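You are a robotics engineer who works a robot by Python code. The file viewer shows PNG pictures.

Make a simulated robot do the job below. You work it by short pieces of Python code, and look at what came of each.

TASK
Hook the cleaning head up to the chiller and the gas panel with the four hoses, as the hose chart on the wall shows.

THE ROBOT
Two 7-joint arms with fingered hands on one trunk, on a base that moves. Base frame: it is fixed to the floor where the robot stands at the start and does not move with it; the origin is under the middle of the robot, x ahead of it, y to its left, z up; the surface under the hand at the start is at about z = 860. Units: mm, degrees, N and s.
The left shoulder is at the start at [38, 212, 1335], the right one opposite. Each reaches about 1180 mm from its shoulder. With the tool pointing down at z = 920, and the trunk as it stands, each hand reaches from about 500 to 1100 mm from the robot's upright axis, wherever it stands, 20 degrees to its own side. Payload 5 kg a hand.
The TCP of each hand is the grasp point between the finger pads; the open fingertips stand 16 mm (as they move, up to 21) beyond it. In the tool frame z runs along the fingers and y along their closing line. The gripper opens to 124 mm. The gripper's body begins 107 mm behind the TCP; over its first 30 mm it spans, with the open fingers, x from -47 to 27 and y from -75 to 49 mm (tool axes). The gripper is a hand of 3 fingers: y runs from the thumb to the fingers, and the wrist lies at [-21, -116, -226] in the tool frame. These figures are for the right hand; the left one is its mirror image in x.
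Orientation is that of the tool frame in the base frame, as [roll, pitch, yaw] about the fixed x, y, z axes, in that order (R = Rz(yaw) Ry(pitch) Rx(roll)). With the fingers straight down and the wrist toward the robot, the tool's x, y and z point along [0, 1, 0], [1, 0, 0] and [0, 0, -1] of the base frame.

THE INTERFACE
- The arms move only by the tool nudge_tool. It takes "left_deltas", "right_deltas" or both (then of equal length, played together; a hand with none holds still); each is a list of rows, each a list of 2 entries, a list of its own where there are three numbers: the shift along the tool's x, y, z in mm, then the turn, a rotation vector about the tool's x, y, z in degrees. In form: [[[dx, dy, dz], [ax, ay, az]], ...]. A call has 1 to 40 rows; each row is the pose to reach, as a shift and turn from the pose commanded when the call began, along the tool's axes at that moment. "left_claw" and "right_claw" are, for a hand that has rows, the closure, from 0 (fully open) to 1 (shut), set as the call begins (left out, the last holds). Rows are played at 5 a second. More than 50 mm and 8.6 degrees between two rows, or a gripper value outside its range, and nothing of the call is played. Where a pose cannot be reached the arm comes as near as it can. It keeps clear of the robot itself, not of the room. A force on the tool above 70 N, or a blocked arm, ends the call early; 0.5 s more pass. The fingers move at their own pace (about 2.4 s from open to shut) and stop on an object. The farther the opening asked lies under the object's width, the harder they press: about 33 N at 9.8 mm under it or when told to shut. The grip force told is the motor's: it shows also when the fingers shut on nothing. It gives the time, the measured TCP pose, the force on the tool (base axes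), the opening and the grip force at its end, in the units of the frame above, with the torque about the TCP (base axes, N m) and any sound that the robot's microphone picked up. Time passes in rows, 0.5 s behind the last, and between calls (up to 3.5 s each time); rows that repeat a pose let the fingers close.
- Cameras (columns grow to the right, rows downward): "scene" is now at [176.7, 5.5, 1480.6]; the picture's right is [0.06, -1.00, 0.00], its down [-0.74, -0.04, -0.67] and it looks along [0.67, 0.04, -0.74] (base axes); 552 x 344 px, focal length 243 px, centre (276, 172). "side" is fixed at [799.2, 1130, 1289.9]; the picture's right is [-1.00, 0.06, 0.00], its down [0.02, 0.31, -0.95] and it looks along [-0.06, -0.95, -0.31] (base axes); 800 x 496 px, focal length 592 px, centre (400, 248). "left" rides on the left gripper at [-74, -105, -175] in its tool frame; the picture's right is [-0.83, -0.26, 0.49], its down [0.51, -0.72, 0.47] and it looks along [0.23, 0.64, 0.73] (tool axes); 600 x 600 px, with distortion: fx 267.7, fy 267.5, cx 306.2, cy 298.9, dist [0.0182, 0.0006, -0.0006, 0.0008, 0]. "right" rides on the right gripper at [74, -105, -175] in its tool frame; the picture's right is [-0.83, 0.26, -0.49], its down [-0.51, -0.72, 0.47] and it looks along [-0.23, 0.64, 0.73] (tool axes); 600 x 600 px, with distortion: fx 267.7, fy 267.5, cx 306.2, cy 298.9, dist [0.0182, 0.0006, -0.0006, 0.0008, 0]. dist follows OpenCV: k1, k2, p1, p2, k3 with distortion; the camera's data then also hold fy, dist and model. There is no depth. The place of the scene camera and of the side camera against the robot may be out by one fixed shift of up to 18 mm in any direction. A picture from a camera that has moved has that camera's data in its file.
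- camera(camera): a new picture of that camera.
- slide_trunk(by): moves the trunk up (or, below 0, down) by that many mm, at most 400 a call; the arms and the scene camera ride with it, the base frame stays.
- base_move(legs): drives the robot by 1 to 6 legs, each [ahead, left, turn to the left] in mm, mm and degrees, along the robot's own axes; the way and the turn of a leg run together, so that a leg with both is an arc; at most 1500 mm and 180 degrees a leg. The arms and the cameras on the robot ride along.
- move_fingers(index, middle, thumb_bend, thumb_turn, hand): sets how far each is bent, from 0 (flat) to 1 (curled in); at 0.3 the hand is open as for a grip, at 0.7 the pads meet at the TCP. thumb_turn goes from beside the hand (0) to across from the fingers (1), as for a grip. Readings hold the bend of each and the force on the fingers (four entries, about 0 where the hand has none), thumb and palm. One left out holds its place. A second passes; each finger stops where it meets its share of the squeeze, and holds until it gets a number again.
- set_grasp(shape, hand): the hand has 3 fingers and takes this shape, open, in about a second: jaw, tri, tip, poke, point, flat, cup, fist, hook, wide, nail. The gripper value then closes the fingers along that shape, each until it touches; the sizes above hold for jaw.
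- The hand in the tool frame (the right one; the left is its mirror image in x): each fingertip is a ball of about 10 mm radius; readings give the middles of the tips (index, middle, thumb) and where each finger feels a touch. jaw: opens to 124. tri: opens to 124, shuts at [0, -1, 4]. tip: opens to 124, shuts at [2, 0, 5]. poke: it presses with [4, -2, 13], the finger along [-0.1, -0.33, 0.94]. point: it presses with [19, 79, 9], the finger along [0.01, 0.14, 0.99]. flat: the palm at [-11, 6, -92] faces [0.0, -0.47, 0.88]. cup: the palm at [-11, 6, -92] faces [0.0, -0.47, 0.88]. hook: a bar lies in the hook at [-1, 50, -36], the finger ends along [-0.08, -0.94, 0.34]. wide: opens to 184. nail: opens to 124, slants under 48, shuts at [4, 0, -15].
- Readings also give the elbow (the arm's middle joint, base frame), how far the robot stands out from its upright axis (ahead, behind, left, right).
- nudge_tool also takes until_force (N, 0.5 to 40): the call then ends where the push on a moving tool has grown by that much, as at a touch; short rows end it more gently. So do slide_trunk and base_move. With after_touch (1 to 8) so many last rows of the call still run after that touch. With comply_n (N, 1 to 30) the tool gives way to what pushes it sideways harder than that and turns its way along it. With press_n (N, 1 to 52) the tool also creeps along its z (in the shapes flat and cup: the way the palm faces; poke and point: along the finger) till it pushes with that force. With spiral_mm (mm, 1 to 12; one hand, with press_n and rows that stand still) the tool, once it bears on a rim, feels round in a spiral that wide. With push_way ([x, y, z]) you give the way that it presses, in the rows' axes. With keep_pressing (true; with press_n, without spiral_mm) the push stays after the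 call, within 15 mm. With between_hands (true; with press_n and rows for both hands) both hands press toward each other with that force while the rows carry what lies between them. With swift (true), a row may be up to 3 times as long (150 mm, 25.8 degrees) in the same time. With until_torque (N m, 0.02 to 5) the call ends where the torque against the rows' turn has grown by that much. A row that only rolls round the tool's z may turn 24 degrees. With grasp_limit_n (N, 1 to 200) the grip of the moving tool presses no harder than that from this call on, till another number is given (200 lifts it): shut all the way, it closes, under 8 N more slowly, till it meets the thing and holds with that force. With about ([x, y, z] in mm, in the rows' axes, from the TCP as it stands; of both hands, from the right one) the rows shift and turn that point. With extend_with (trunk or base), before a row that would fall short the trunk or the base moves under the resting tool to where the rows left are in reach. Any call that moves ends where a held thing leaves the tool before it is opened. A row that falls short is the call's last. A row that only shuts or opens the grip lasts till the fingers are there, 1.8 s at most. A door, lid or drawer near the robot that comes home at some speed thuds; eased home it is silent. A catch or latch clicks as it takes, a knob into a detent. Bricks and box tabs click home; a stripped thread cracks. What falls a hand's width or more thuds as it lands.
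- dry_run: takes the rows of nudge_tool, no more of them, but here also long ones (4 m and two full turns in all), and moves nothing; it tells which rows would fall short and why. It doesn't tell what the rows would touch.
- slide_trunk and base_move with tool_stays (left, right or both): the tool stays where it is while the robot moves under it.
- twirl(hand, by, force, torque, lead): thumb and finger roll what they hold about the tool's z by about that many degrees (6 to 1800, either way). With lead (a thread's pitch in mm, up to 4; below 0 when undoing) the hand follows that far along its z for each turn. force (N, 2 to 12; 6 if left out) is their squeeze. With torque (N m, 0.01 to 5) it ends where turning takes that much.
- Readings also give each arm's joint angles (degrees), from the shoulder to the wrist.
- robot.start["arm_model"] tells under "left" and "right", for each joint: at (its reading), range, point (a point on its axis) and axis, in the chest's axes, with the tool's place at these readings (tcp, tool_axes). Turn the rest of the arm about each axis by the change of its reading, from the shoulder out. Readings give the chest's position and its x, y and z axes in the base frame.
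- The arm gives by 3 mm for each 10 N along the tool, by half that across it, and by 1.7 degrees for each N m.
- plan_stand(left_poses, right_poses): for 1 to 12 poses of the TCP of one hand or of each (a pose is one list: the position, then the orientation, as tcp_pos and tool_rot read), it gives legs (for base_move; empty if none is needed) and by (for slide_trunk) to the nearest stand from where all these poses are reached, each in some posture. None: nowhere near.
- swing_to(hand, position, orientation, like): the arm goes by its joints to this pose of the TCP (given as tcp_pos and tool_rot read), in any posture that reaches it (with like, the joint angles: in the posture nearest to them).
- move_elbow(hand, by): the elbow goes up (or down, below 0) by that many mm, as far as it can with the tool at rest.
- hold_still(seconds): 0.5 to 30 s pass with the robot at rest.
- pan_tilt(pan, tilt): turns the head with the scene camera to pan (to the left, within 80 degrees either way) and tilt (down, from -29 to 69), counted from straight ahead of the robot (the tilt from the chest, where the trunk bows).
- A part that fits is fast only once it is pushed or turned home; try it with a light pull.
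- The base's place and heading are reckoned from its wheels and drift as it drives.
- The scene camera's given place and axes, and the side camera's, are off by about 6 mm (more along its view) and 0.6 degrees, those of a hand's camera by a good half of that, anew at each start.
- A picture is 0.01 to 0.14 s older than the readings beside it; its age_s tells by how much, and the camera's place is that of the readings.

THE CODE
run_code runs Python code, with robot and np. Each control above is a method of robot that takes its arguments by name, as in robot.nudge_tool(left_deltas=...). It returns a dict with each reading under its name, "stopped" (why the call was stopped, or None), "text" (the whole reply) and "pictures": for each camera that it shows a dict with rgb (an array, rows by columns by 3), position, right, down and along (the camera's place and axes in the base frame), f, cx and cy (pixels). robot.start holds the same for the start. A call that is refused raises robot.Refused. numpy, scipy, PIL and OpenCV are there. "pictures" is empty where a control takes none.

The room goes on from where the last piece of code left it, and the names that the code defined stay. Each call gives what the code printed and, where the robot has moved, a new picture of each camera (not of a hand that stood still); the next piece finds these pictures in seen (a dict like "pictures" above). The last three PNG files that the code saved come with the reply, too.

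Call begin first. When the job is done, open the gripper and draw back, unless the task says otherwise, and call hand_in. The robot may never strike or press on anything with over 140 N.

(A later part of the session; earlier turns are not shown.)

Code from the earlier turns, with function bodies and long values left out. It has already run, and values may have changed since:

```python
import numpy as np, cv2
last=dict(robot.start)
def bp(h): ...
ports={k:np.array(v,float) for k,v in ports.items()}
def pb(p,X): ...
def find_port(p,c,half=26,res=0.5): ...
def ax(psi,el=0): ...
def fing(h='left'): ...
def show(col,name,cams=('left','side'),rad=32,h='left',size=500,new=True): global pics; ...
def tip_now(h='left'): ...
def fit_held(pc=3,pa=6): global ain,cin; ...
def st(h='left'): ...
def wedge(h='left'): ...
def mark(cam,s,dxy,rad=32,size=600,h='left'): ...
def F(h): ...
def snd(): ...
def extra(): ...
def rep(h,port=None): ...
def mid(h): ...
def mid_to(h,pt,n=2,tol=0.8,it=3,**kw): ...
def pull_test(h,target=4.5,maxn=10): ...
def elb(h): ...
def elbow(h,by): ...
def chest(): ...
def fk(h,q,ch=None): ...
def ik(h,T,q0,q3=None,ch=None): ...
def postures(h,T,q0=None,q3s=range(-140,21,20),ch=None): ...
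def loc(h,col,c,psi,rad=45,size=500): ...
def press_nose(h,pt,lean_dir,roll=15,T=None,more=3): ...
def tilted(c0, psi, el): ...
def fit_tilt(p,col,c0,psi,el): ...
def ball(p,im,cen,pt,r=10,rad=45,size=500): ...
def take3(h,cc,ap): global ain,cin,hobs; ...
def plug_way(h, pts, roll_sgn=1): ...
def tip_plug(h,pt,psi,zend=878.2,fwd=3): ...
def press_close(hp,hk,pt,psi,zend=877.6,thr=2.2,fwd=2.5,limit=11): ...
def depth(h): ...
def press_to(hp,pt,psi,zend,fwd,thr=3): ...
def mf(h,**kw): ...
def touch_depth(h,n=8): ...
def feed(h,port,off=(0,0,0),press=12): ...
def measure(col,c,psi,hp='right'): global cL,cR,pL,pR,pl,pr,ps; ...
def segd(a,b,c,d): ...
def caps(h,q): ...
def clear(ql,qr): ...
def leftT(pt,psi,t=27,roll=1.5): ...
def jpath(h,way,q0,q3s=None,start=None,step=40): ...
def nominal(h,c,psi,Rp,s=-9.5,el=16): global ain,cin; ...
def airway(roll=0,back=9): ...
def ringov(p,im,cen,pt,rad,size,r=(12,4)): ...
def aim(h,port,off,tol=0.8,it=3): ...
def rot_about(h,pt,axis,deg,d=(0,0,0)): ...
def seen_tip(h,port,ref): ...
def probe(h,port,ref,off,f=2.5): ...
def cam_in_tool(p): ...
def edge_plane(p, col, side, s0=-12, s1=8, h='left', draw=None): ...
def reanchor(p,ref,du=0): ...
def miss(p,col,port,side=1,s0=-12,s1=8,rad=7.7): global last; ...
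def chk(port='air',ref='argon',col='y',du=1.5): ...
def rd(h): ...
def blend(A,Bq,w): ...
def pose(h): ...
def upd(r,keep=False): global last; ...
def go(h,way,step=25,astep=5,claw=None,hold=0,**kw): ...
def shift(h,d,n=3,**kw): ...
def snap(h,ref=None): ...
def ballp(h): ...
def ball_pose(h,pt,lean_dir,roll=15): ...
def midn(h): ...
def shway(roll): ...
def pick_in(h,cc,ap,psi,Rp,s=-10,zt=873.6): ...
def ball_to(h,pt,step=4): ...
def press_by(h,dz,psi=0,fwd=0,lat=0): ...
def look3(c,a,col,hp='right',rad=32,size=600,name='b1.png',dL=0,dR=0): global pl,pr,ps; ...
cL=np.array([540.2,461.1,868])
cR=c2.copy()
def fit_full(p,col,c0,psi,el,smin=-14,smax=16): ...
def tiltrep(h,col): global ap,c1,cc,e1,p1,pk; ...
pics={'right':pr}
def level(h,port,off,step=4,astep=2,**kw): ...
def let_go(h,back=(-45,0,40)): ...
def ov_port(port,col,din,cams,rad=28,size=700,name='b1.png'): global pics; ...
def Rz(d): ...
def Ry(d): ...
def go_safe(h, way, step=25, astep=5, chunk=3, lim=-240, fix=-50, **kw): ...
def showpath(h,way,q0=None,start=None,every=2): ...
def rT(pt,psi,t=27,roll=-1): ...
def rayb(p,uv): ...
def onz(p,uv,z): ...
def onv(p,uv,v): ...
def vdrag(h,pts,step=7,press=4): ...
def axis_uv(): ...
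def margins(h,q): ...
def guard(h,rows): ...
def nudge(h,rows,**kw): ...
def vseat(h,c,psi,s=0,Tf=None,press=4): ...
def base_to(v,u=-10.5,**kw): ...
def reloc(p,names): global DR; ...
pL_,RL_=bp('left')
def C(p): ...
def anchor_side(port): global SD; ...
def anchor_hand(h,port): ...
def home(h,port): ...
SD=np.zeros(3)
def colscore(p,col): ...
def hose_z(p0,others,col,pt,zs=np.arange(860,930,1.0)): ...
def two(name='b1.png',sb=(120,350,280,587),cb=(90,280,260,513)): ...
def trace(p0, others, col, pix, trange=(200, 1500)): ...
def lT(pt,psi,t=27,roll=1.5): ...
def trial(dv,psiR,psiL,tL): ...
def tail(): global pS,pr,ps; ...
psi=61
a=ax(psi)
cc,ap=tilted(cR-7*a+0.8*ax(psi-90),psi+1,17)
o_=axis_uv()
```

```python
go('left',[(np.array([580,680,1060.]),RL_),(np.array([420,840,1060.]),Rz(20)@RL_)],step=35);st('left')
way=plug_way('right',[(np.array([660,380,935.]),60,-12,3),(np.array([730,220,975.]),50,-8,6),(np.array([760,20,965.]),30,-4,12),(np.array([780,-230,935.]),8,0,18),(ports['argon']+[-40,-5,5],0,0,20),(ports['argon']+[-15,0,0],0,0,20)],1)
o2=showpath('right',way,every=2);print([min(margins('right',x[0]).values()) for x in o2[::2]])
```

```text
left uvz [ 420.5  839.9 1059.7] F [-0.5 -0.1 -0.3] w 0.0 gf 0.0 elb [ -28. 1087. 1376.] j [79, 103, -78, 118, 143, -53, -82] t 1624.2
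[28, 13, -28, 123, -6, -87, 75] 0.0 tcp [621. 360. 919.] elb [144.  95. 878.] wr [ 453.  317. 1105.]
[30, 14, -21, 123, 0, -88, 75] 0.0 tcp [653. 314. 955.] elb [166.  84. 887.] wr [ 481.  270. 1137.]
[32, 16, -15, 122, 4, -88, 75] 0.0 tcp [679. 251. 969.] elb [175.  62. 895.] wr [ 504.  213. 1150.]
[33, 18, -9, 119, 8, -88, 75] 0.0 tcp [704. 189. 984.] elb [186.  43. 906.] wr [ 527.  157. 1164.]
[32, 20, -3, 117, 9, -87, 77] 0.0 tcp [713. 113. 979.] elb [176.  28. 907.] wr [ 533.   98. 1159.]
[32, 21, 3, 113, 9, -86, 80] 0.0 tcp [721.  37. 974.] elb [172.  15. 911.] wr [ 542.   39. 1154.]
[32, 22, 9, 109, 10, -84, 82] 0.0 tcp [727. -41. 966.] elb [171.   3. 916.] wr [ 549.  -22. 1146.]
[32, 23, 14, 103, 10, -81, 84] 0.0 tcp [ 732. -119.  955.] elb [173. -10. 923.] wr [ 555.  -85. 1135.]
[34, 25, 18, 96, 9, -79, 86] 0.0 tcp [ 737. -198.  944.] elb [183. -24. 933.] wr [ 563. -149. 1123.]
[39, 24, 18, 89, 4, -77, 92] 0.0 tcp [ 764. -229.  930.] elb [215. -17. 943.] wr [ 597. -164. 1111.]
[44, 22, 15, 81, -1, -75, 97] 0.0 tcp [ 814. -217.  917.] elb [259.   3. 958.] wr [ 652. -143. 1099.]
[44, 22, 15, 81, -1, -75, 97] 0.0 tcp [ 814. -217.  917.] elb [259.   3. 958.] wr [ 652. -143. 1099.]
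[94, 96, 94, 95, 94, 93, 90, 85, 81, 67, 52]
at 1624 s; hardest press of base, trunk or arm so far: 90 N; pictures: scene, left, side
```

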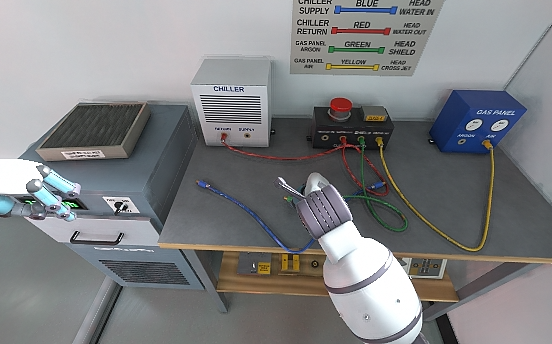

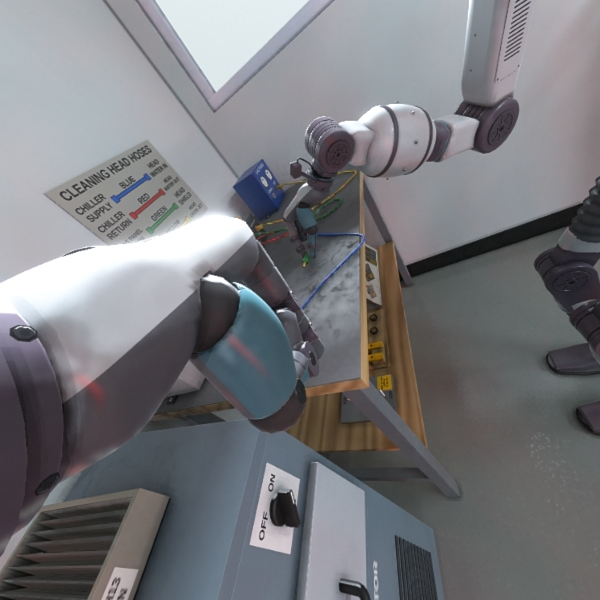

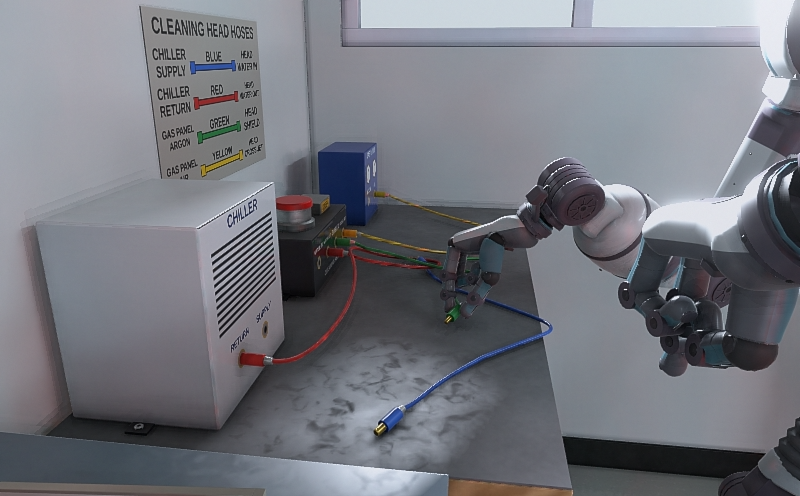

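```python
go('right',way[:3],step=14,astep=3);st('right');fing('right')
two(sb=(120,390,280,640),cb=(90,300,240,520))
show('g','b2.png',('right','side'),32,'right',400)
```

```text
right uvz [725.6  -0.9 972.8] F [-0.2 -0.1  0.1] w 10.1 gf 13.5 elb [170.  11. 913.] j [32, 21, 6, 111, 10, -86, 81] t 1631.1
tips [[2.3, 13.3, 4.5], [-13.0, -3.5, -71.2], [-0.2, -16.6, 2.2]] ff [13.0, 0.1, 0.0, 0.0, 12.2, 0.1] w 10.1 gf 13.5 ['right_touch: [[1.7, 6.1, 5.3], -, [-0.4, -9.6, 4.7]]']
{'right': (248, 304, 348, 404), 'side': (386, 181, 428, 223)}
at 1631 s; hardest press of base, trunk or arm so far: 90 N; pictures: scene, right, side, b1.png, b2.png
```

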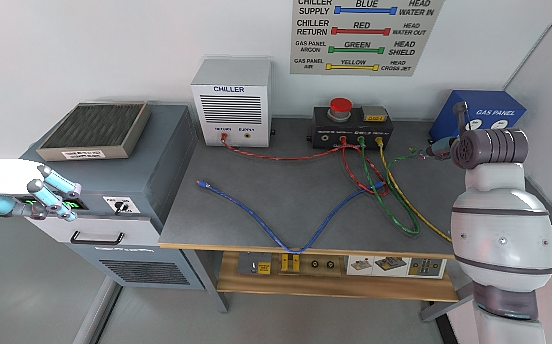

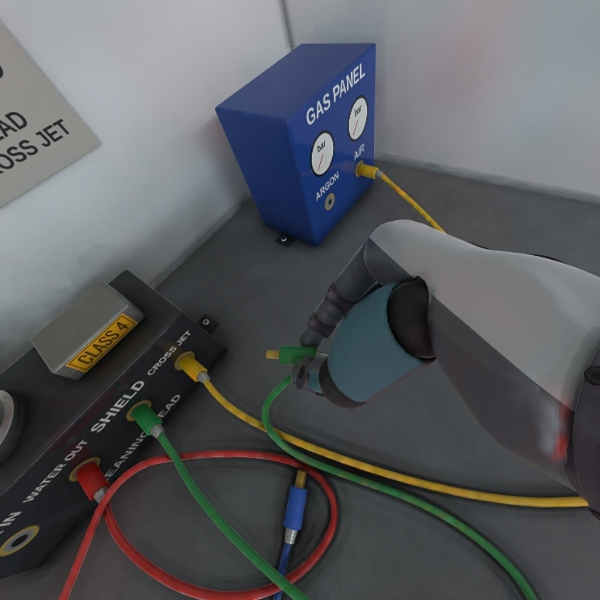

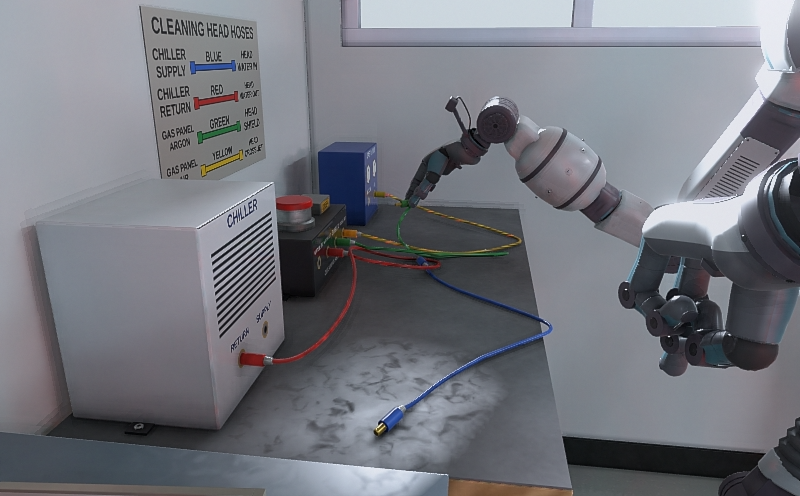

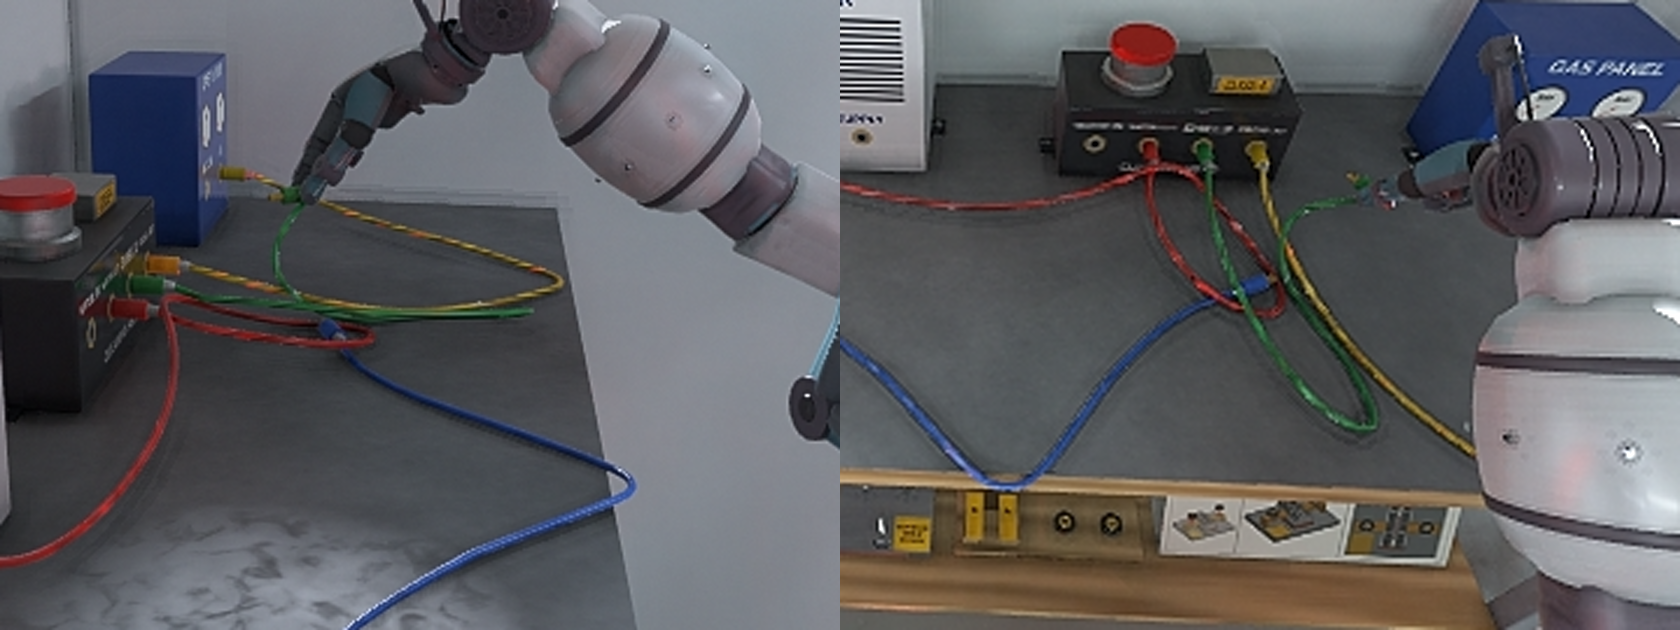

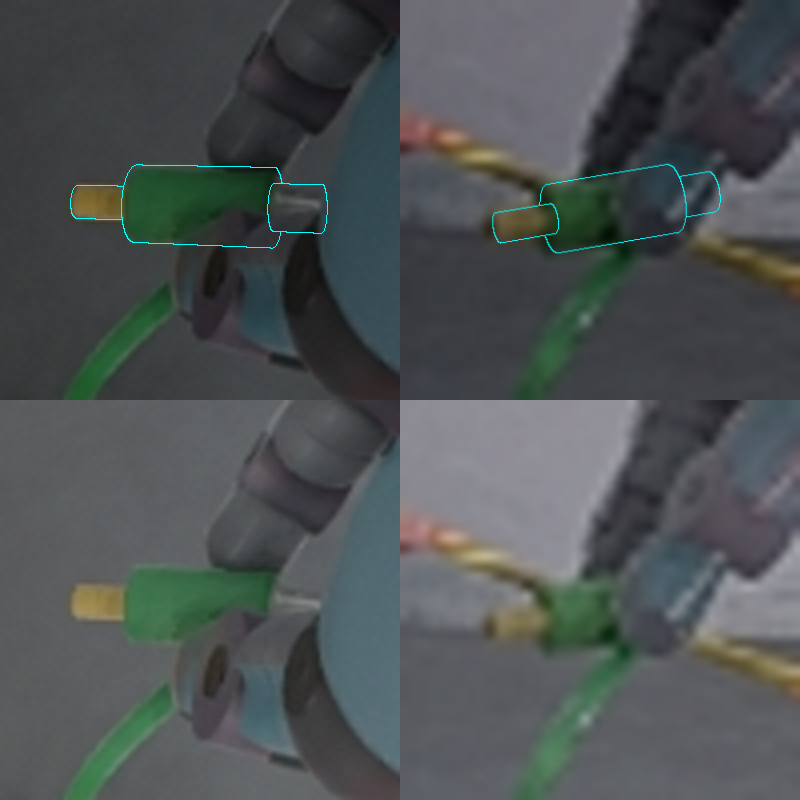

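```python
go('right',way[3:4],step=14,astep=3);fing('right')
go('right',way[4:],step=8,astep=3,hold=1);st('right');fing('right')
anchor_side('argon');anchor_hand('right','argon')
show('g','b1.png',('right','side'),32,'right',700);print(tip_now('right')[0]-ports['argon'],tip_now('right')[1].round(3).tolist())
```

```text
tips [[2.3, 13.3, 4.5], [-13.0, -3.5, -71.2], [-1.3, -17.5, 4.0]] ff [12.9, 0.0, 0.0, 0.0, 12.5, 0.0] w 9.9 gf 14.1 ['right_touch: [[2.4, 6.6, 6.1], -, [-1.2, -9.2, 5.2]]']
right uvz [ 813.9 -216.6  917.1] F [-0.4 -0.5 -1.3] w 9.9 gf 14.1 elb [258.   6. 956.] j [44, 22, 15, 80, -2, -75, 97] t 1638.0
tips [[2.3, 13.3, 4.5], [-13.0, -3.5, -71.2], [-1.3, -17.5, 4.0]] ff [12.9, 0.0, 0.0, 0.0, 12.5, 0.0] w 9.9 gf 14.1 ['right_touch: [[2.2, 6.2, 5.1], -, [-1.0, -9.4, 5.1]]']
side anchor [ 1.4  1.1 -3.4] 0.05
right anchor [2.2 1.5 0. ] 0.75
{'right': (248, 304, 348, 404), 'side': (365, 183, 401, 219)}
[-12.8   1.8  -0.4] [1.0, 0.002, -0.004]
at 1638 s; hardest press of base, trunk or arm so far: 90 N; pictures: scene, right, side, b1.png
```

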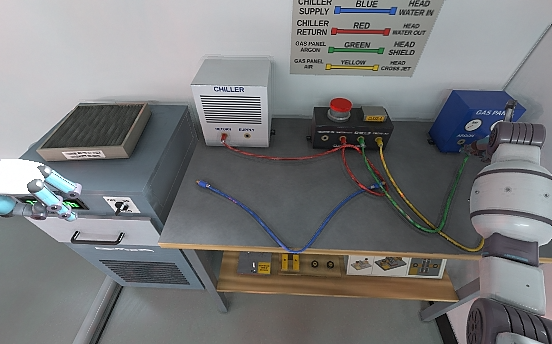

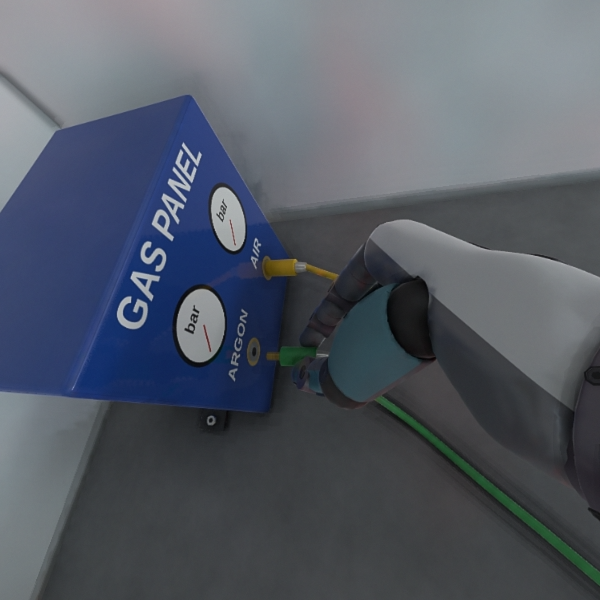

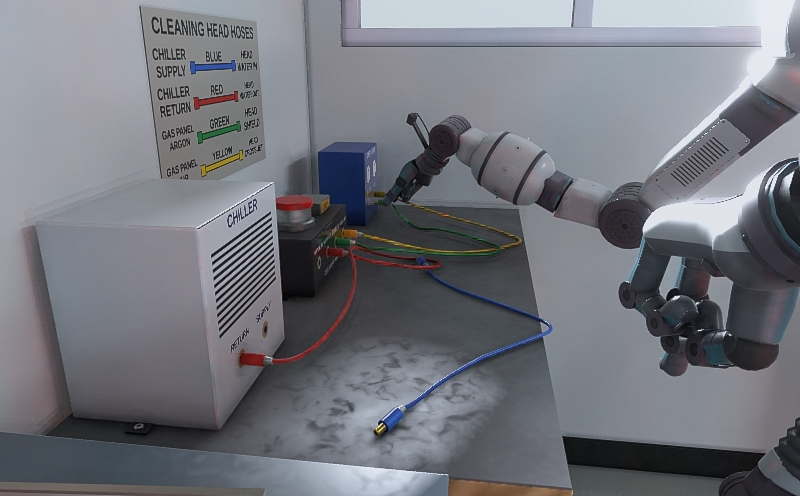

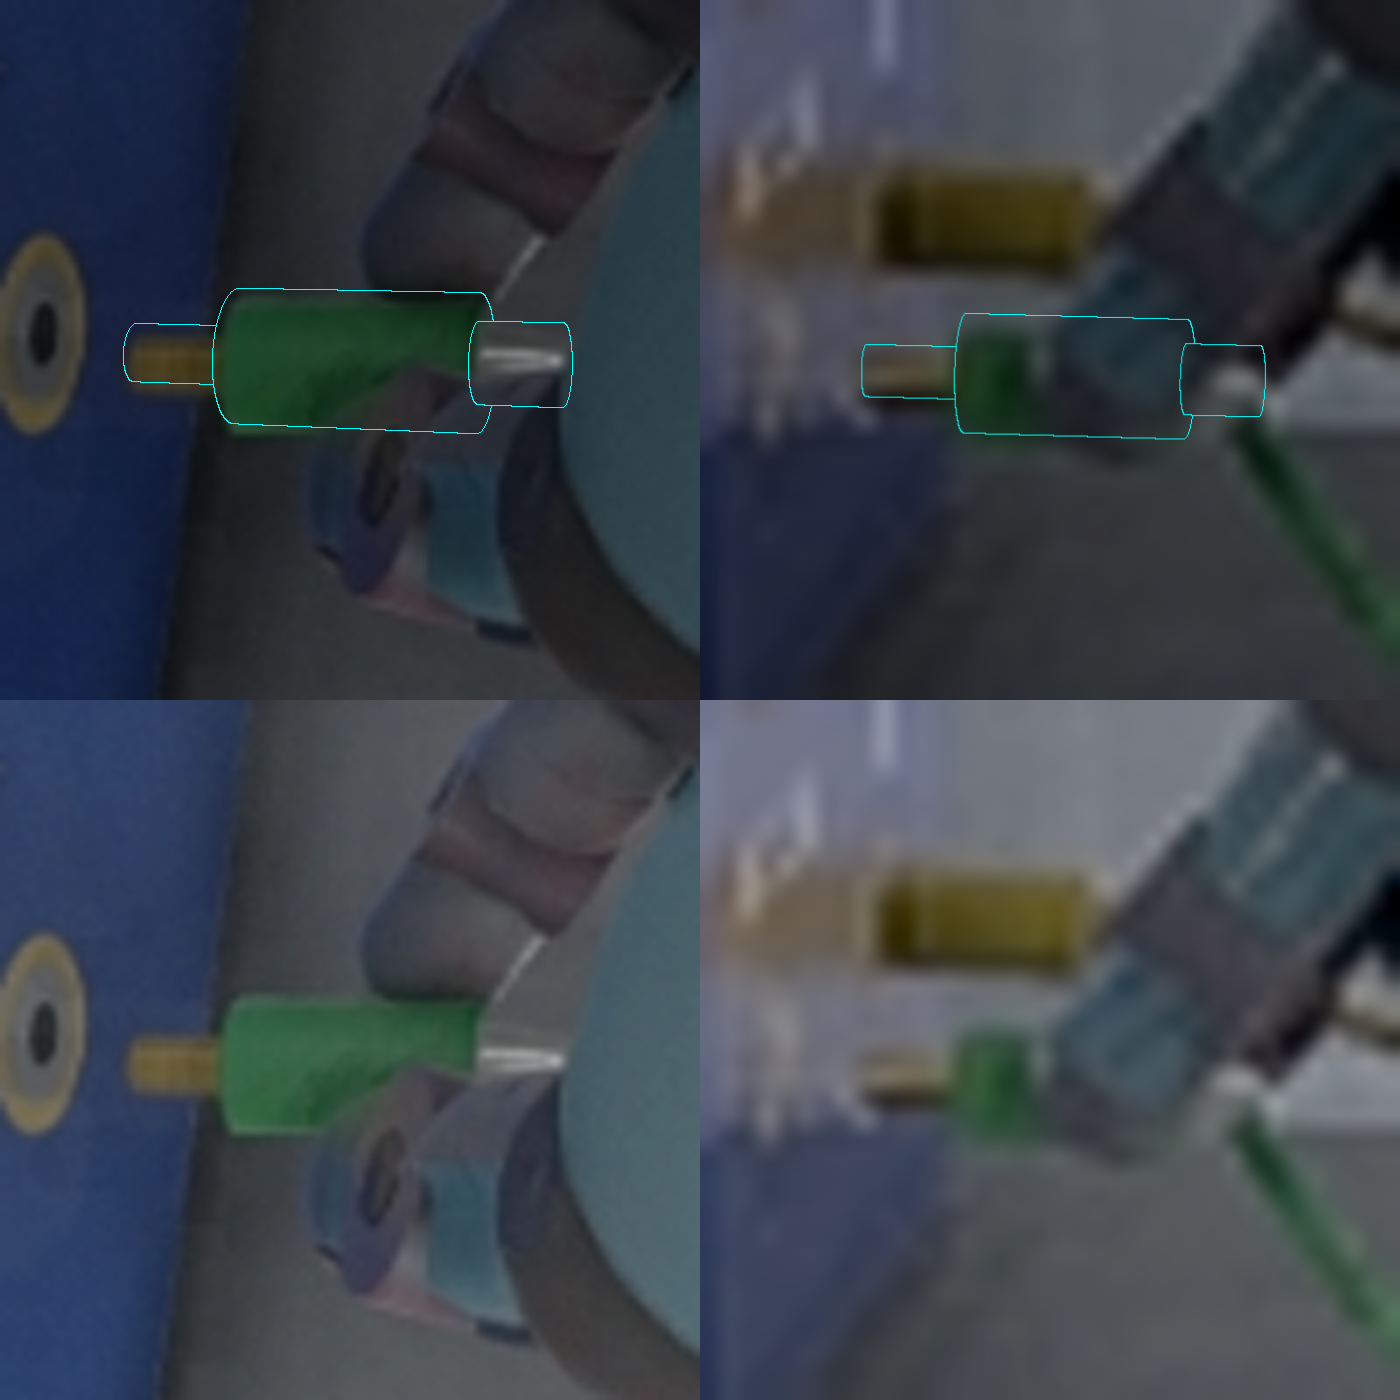

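```python
p=pics['side'];pa=ports['air']+[-15,0,0];uv0=np.ravel(pb(C(p),pa));uv1=np.array([365+283*36/700-0.5,183+222*36/700-0.5]);print(uv0,uv1)
o,d=rayb(p,uv1);d/=np.linalg.norm(d);e=pa-o;e-=d*(e@d);print(e)
hobs=[]
for cam,s,dd in [('right',28.5,(4,12)),('right',15,(6,10)),('right',-15,(2,2))]:
    mark(cam,s,dd,size=700,h='right')
n0=len(hobs)
for cam,s,dd in [('side',28.5,(0,8)),('side',15,(-4,10)),('side',-22,(-5,20))]:
    mark(cam,s,dd,size=700,h='right')
SD=SD+e
hobs=hobs[:n0]+[(C(p),x[1],x[2],x[3]) for x in hobs[n0:]]
fit_held(2.5,5)
print(tip_now('right')[0]-ports['argon'],tip_now('right')[1].round(3).tolist())
show('g','b1.png',('right','side'),32,'right',600,new=False)
```

```text
[379.6 194. ] [379.1 193.9]
[-1.4 -0.2 -0.2]
change [-1.3  0.3  1.1 -0.2  2. ] res [ 0.   0.  -0.2 -0.1  0.5  0.1 -0.5  0.1 -0.3  0.  -0.2 -0.4] cin [ 5.2 -1.  12.6] ain [0.711, -0.128, 0.692]
[-13.    3.   -1.7] [0.999, 0.033, 0.012]
{'right': (250, 306, 348, 404), 'side': (365, 184, 401, 220)}
at 1638 s; hardest press of base, trunk or arm so far: 90 N; pictures: b1.png
```

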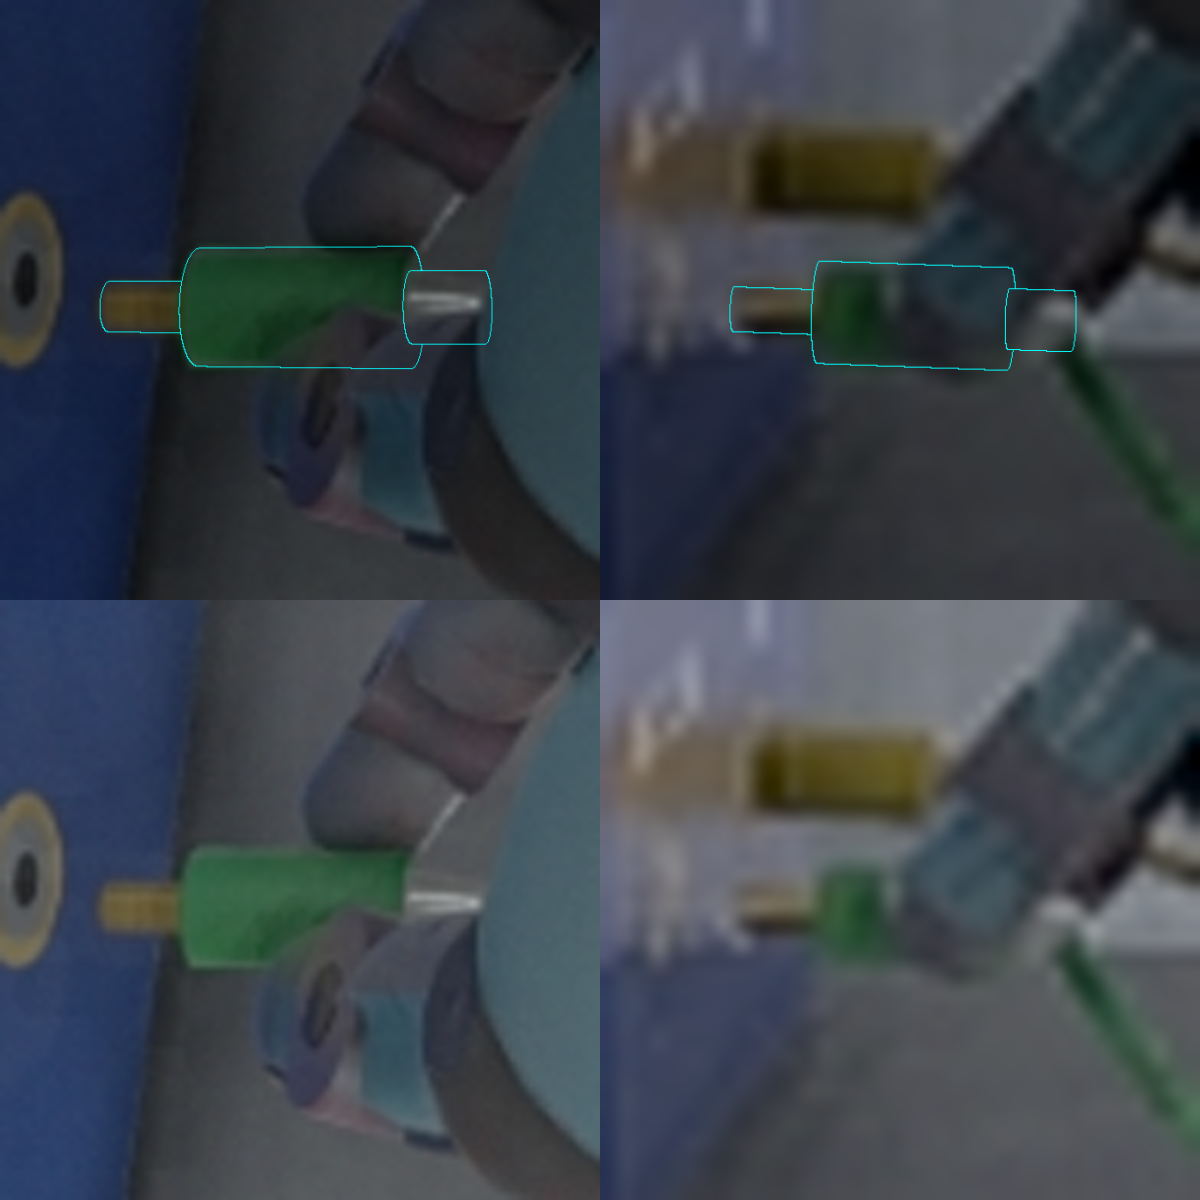

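```python
level('right','argon',[-6,0,0],step=3)
show('g','b1.png',('right','side'),32,'right',650);print(tip_now('right')[0]-ports['argon'],tip_now('right')[1].round(3).tolist())
uv,c_,s=find_port(C(pics['right']),ports['argon'],20);print(c_-ports['argon'],s)
```

```text
right uvz [ 822.7 -217.   918.8] F [-0.1 -0.5  0.3] w 9.9 gf 13.9 elb [272.   9. 966.] j [46, 21, 14, 79, -4, -75, 98] t 1639.1
tips [[2.3, 13.3, 4.5], [-13.0, -3.5, -71.2], [-1.3, -17.5, 4.0]] ff [12.9, 0.0, 0.0, 0.0, 12.5, 0.1] w 9.9 gf 13.9 ['right_touch: [[1.9, 5.6, 5.2], -, [-1.0, -8.5, 4.5]]']
{'right': (250, 306, 348, 404), 'side': (363, 183, 399, 219)}
[-6.9 -1.  -0.4] [1.0, -0.001, 0.001]
[ 0.  -2.4 -4. ] 0.680611
at 1639 s; hardest press of base, trunk or arm so far: 90 N; pictures: scene, right, side, b1.png
```

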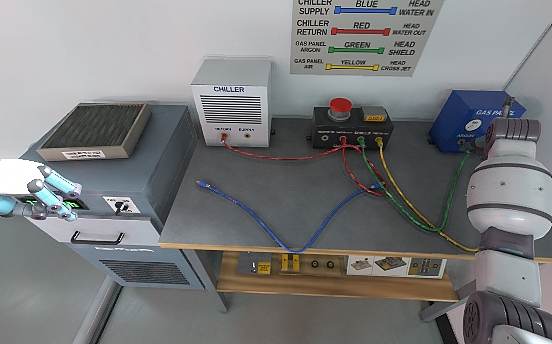

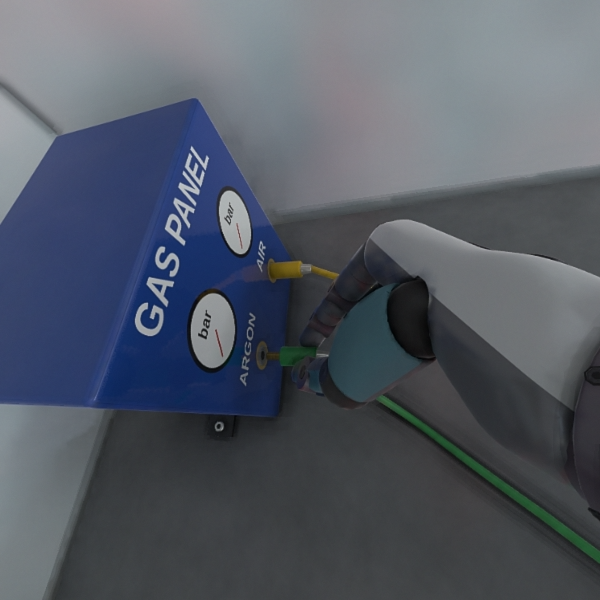

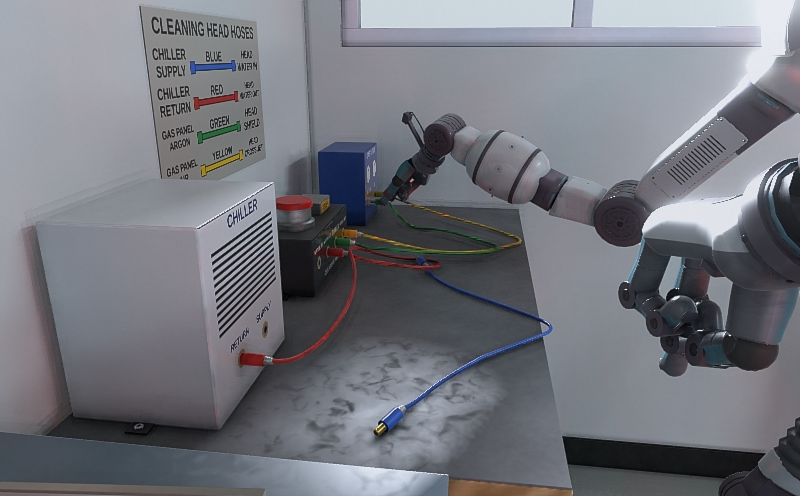

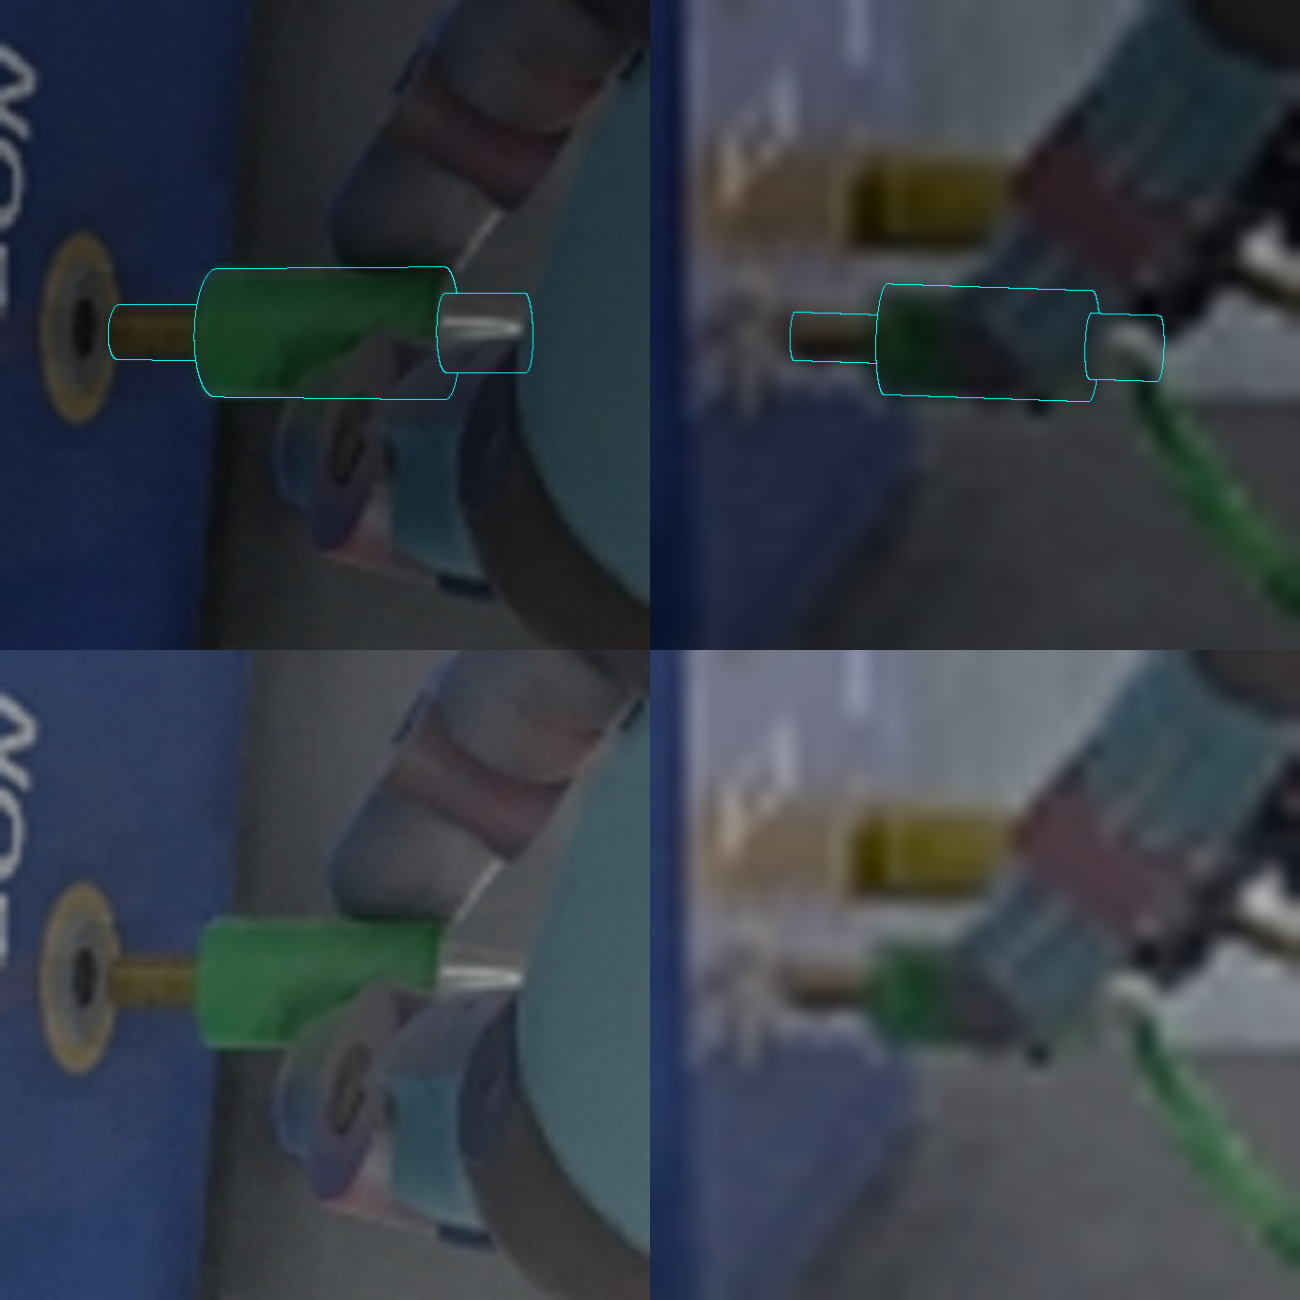

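```python
h='right'
shift(h,[2.0,-0.6,0.3],n=1,step=2)
shift(h,[0,0,0],n=7,press_n=5,way=[1,0,0]);rep(h,'argon');fing(h)
show('g','b1.png',('right','side'),32,'right',550)
```

```text
tcp [ 828.9 -218.5  920. ] tip [-0.1 -1.8  1.1] F [-3.1 -0.8 -0.8] T [ 0.  0. -0.] ff [13.1, 0.0, 0.0, 0.0, 12.2, 0.1] w 9.9 t 1641.7 ['hardest press of base, trunk or arm so far: 90 N']
tips [[2.3, 13.3, 4.5], [-13.0, -3.5, -71.2], [-1.3, -17.5, 4.0]] ff [13.1, 0.0, 0.0, 0.0, 12.2, 0.1] w 9.9 gf 14.1 ['right_touch: [[2.6, 5.8, 4.3], -, [-2.4, -8.6, 4.7]]']
{'right': (250, 306, 348, 404), 'side': (360, 182, 396, 218)}
at 1642 s; hardest press of base, trunk or arm so far: 90 N; pictures: scene, right, side, b1.png
```

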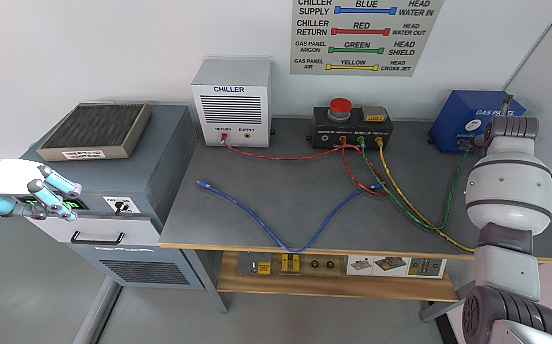

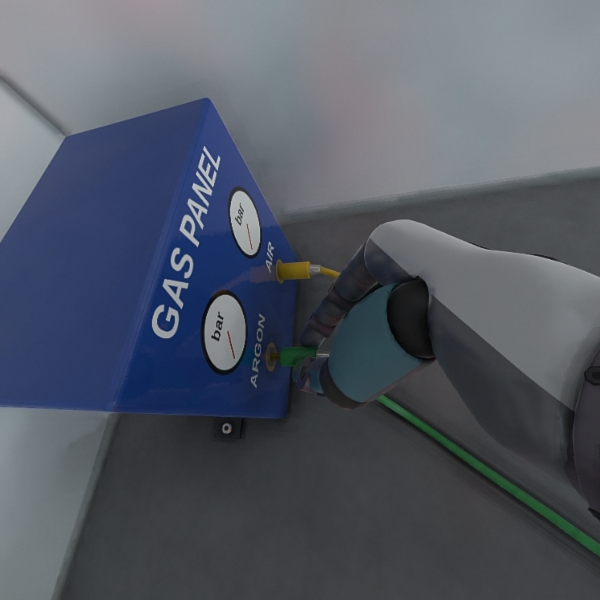

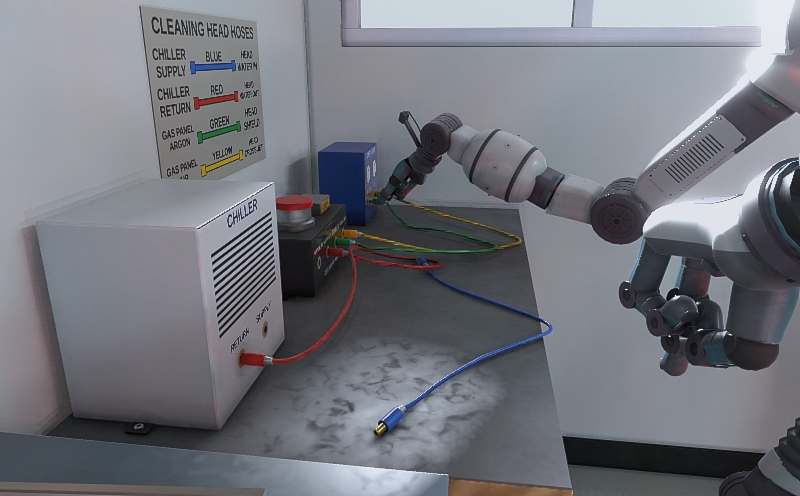

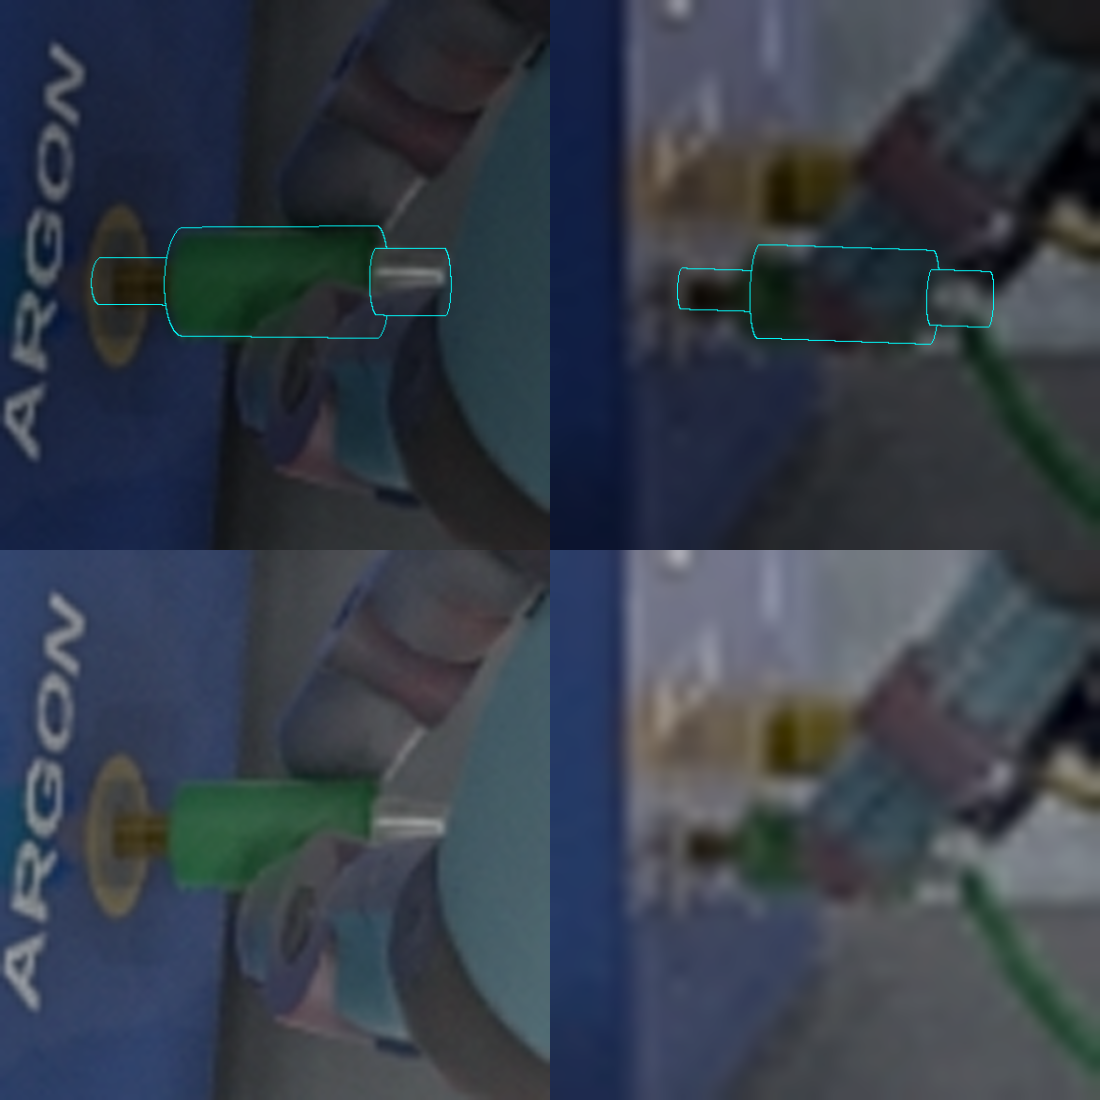

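```python
def home(h,port,need=2.5):
    u0=bp(h)[0][0]
    shift(h,[0,0,0],n=7,press_n=11,way=[1,0,0]);rep(h,port)
    d=bp(h)[0][0]-u0
    if d<need or min(last[h+'_finger forces'][0],last[h+'_finger forces'][4])<3: print('not deep enough',d);return
    shift(h,[0,0,0],n=4,press_n=9,way=[1,0,0],claw=1.0,grasp_limit_n=200);rep(h,port);fing(h)
    shift(h,[0,0,0],n=10,press_n=28,way=[1,0,0]);rep(h,port);fing(h)
home('right','argon')
ov_port('argon','g',13.5,('right','side'),size=500)
```

```text
tcp [ 834.3 -220.3  918.8] tip [ 5.3 -3.7 -0.2] F [-7.  -0.7 -0.6] T [-0.  0. -0.] ff [13.7, 0.0, 0.1, 0.0, 12.9, 0.1] w 9.9 t 1643.5 ['hardest press of base, trunk or arm so far: 90 N']
tcp [ 836.6 -220.   920.1] tip [ 7.5 -3.5  1.1] F [-9.1 -1.8  0.1] T [-0.   0.  -0.1] ff [30.5, 0.0, 0.0, 0.0, 29.4, 0.0] w 8.5 t 1644.7 ['hardest press of base, trunk or arm so far: 90 N']
tips [[3.5, 11.4, 5.2], [-13.0, -3.5, -71.2], [-1.6, -15.0, 3.1]] ff [30.5, 0.0, 0.0, 0.0, 29.4, 0.0] w 8.5 gf 33.3 ['right_touch: [[0.7, 7.4, 4.5], -, [-2.3, -8.1, 4.1]]']
tcp [ 847.7 -222.3  925.6] tip [18.7 -5.9  6.5] F [-22.3  -2.6   8.2] T [-0.   0.2 -0.3] ff [31.9, 0.0, 0.0, 0.1, 30.3, 0.0] w 6.7 t 1647.3 ['hardest press of base, trunk or arm so far: 90 N']
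tips [[3.3, 6.5, 3.1], [-13.0, -3.5, -71.2], [-12.7, -13.4, 1.2]] ff [31.9, 0.0, 0.0, 0.1, 30.3, 0.0] w 6.7 gf 32.8 ['right_touch: [[-1.1, 4.5, 8.7], -, [-12.5, -6.1, 2.2]]']
at 1647 s; hardest press of base, trunk or arm so far: 90 N; pictures: scene, right, side, b1.png
```

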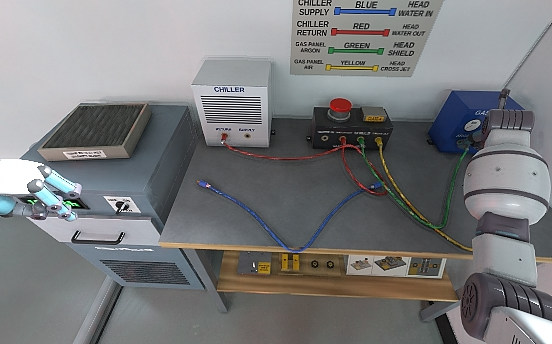

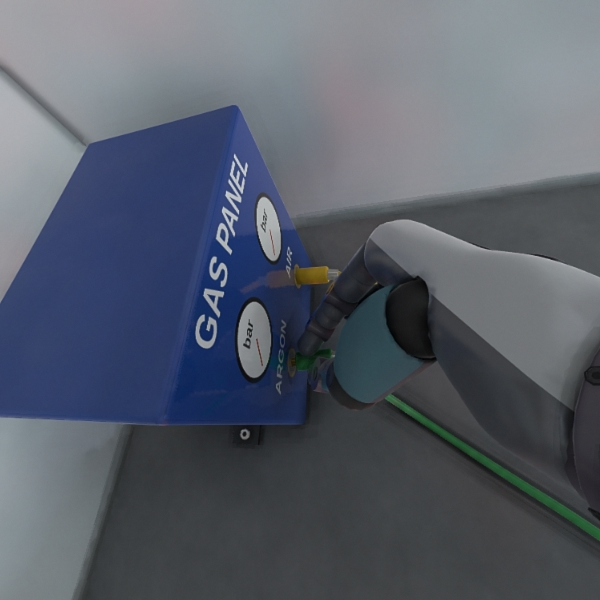

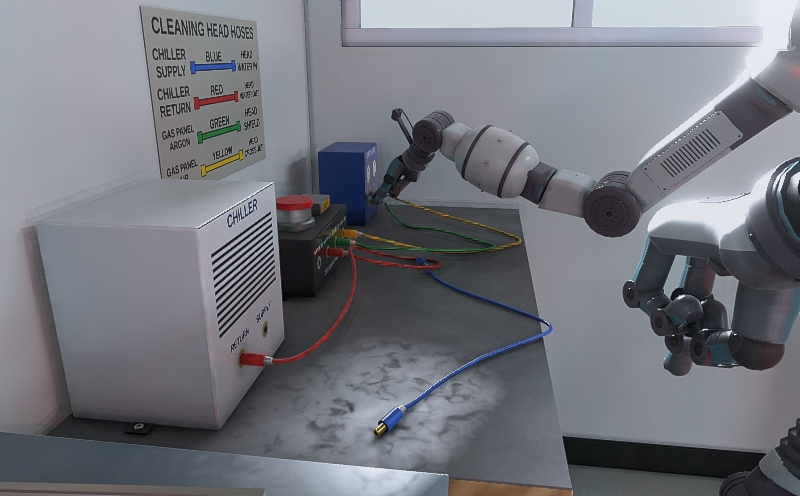

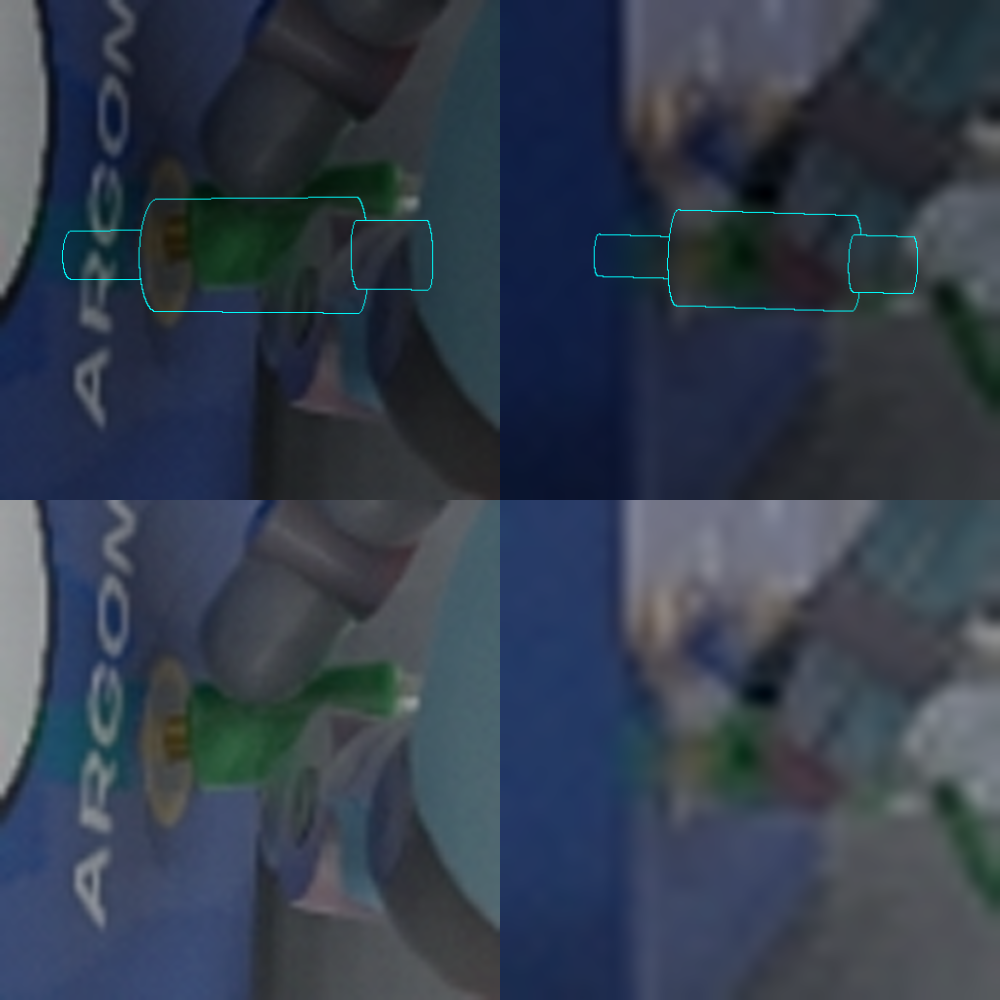

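```python
shift(h,[-5,1.5,-2],n=2,step=1.5);rep(h,'argon');fing(h)
anchor_hand('right','argon')
ov_port('argon','g',9,('right','side'),size=500);print(mid(h)-ports['argon'])
```

```text
tcp [ 845.9 -222.3  924.7] tip [16.9 -6.2  6. ] F [-10.4  -6.7  12.9] T [-0.1  0.1 -0.3] ff [36.5, 0.0, 0.1, 0.1, 29.4, 0.0] w 6.5 t 1648.5 ['hardest press of base, trunk or arm so far: 90 N']
tips [[5.2, 6.6, 3.3], [-13.0, -3.5, -71.2], [-11.4, -12.6, 1.0]] ff [36.5, 0.0, 0.1, 0.1, 29.4, 0.0] w 6.5 gf 32.7 ['right_touch: [[-0.6, 5.0, 8.5], -, [-11.3, -5.5, 1.9]]']
right anchor [2.9 2.3 0. ] 0.37
[-24.5  -2.6   8.8]
at 1649 s; hardest press of base, trunk or arm so far: 90 N; pictures: scene, side, b1.png
```

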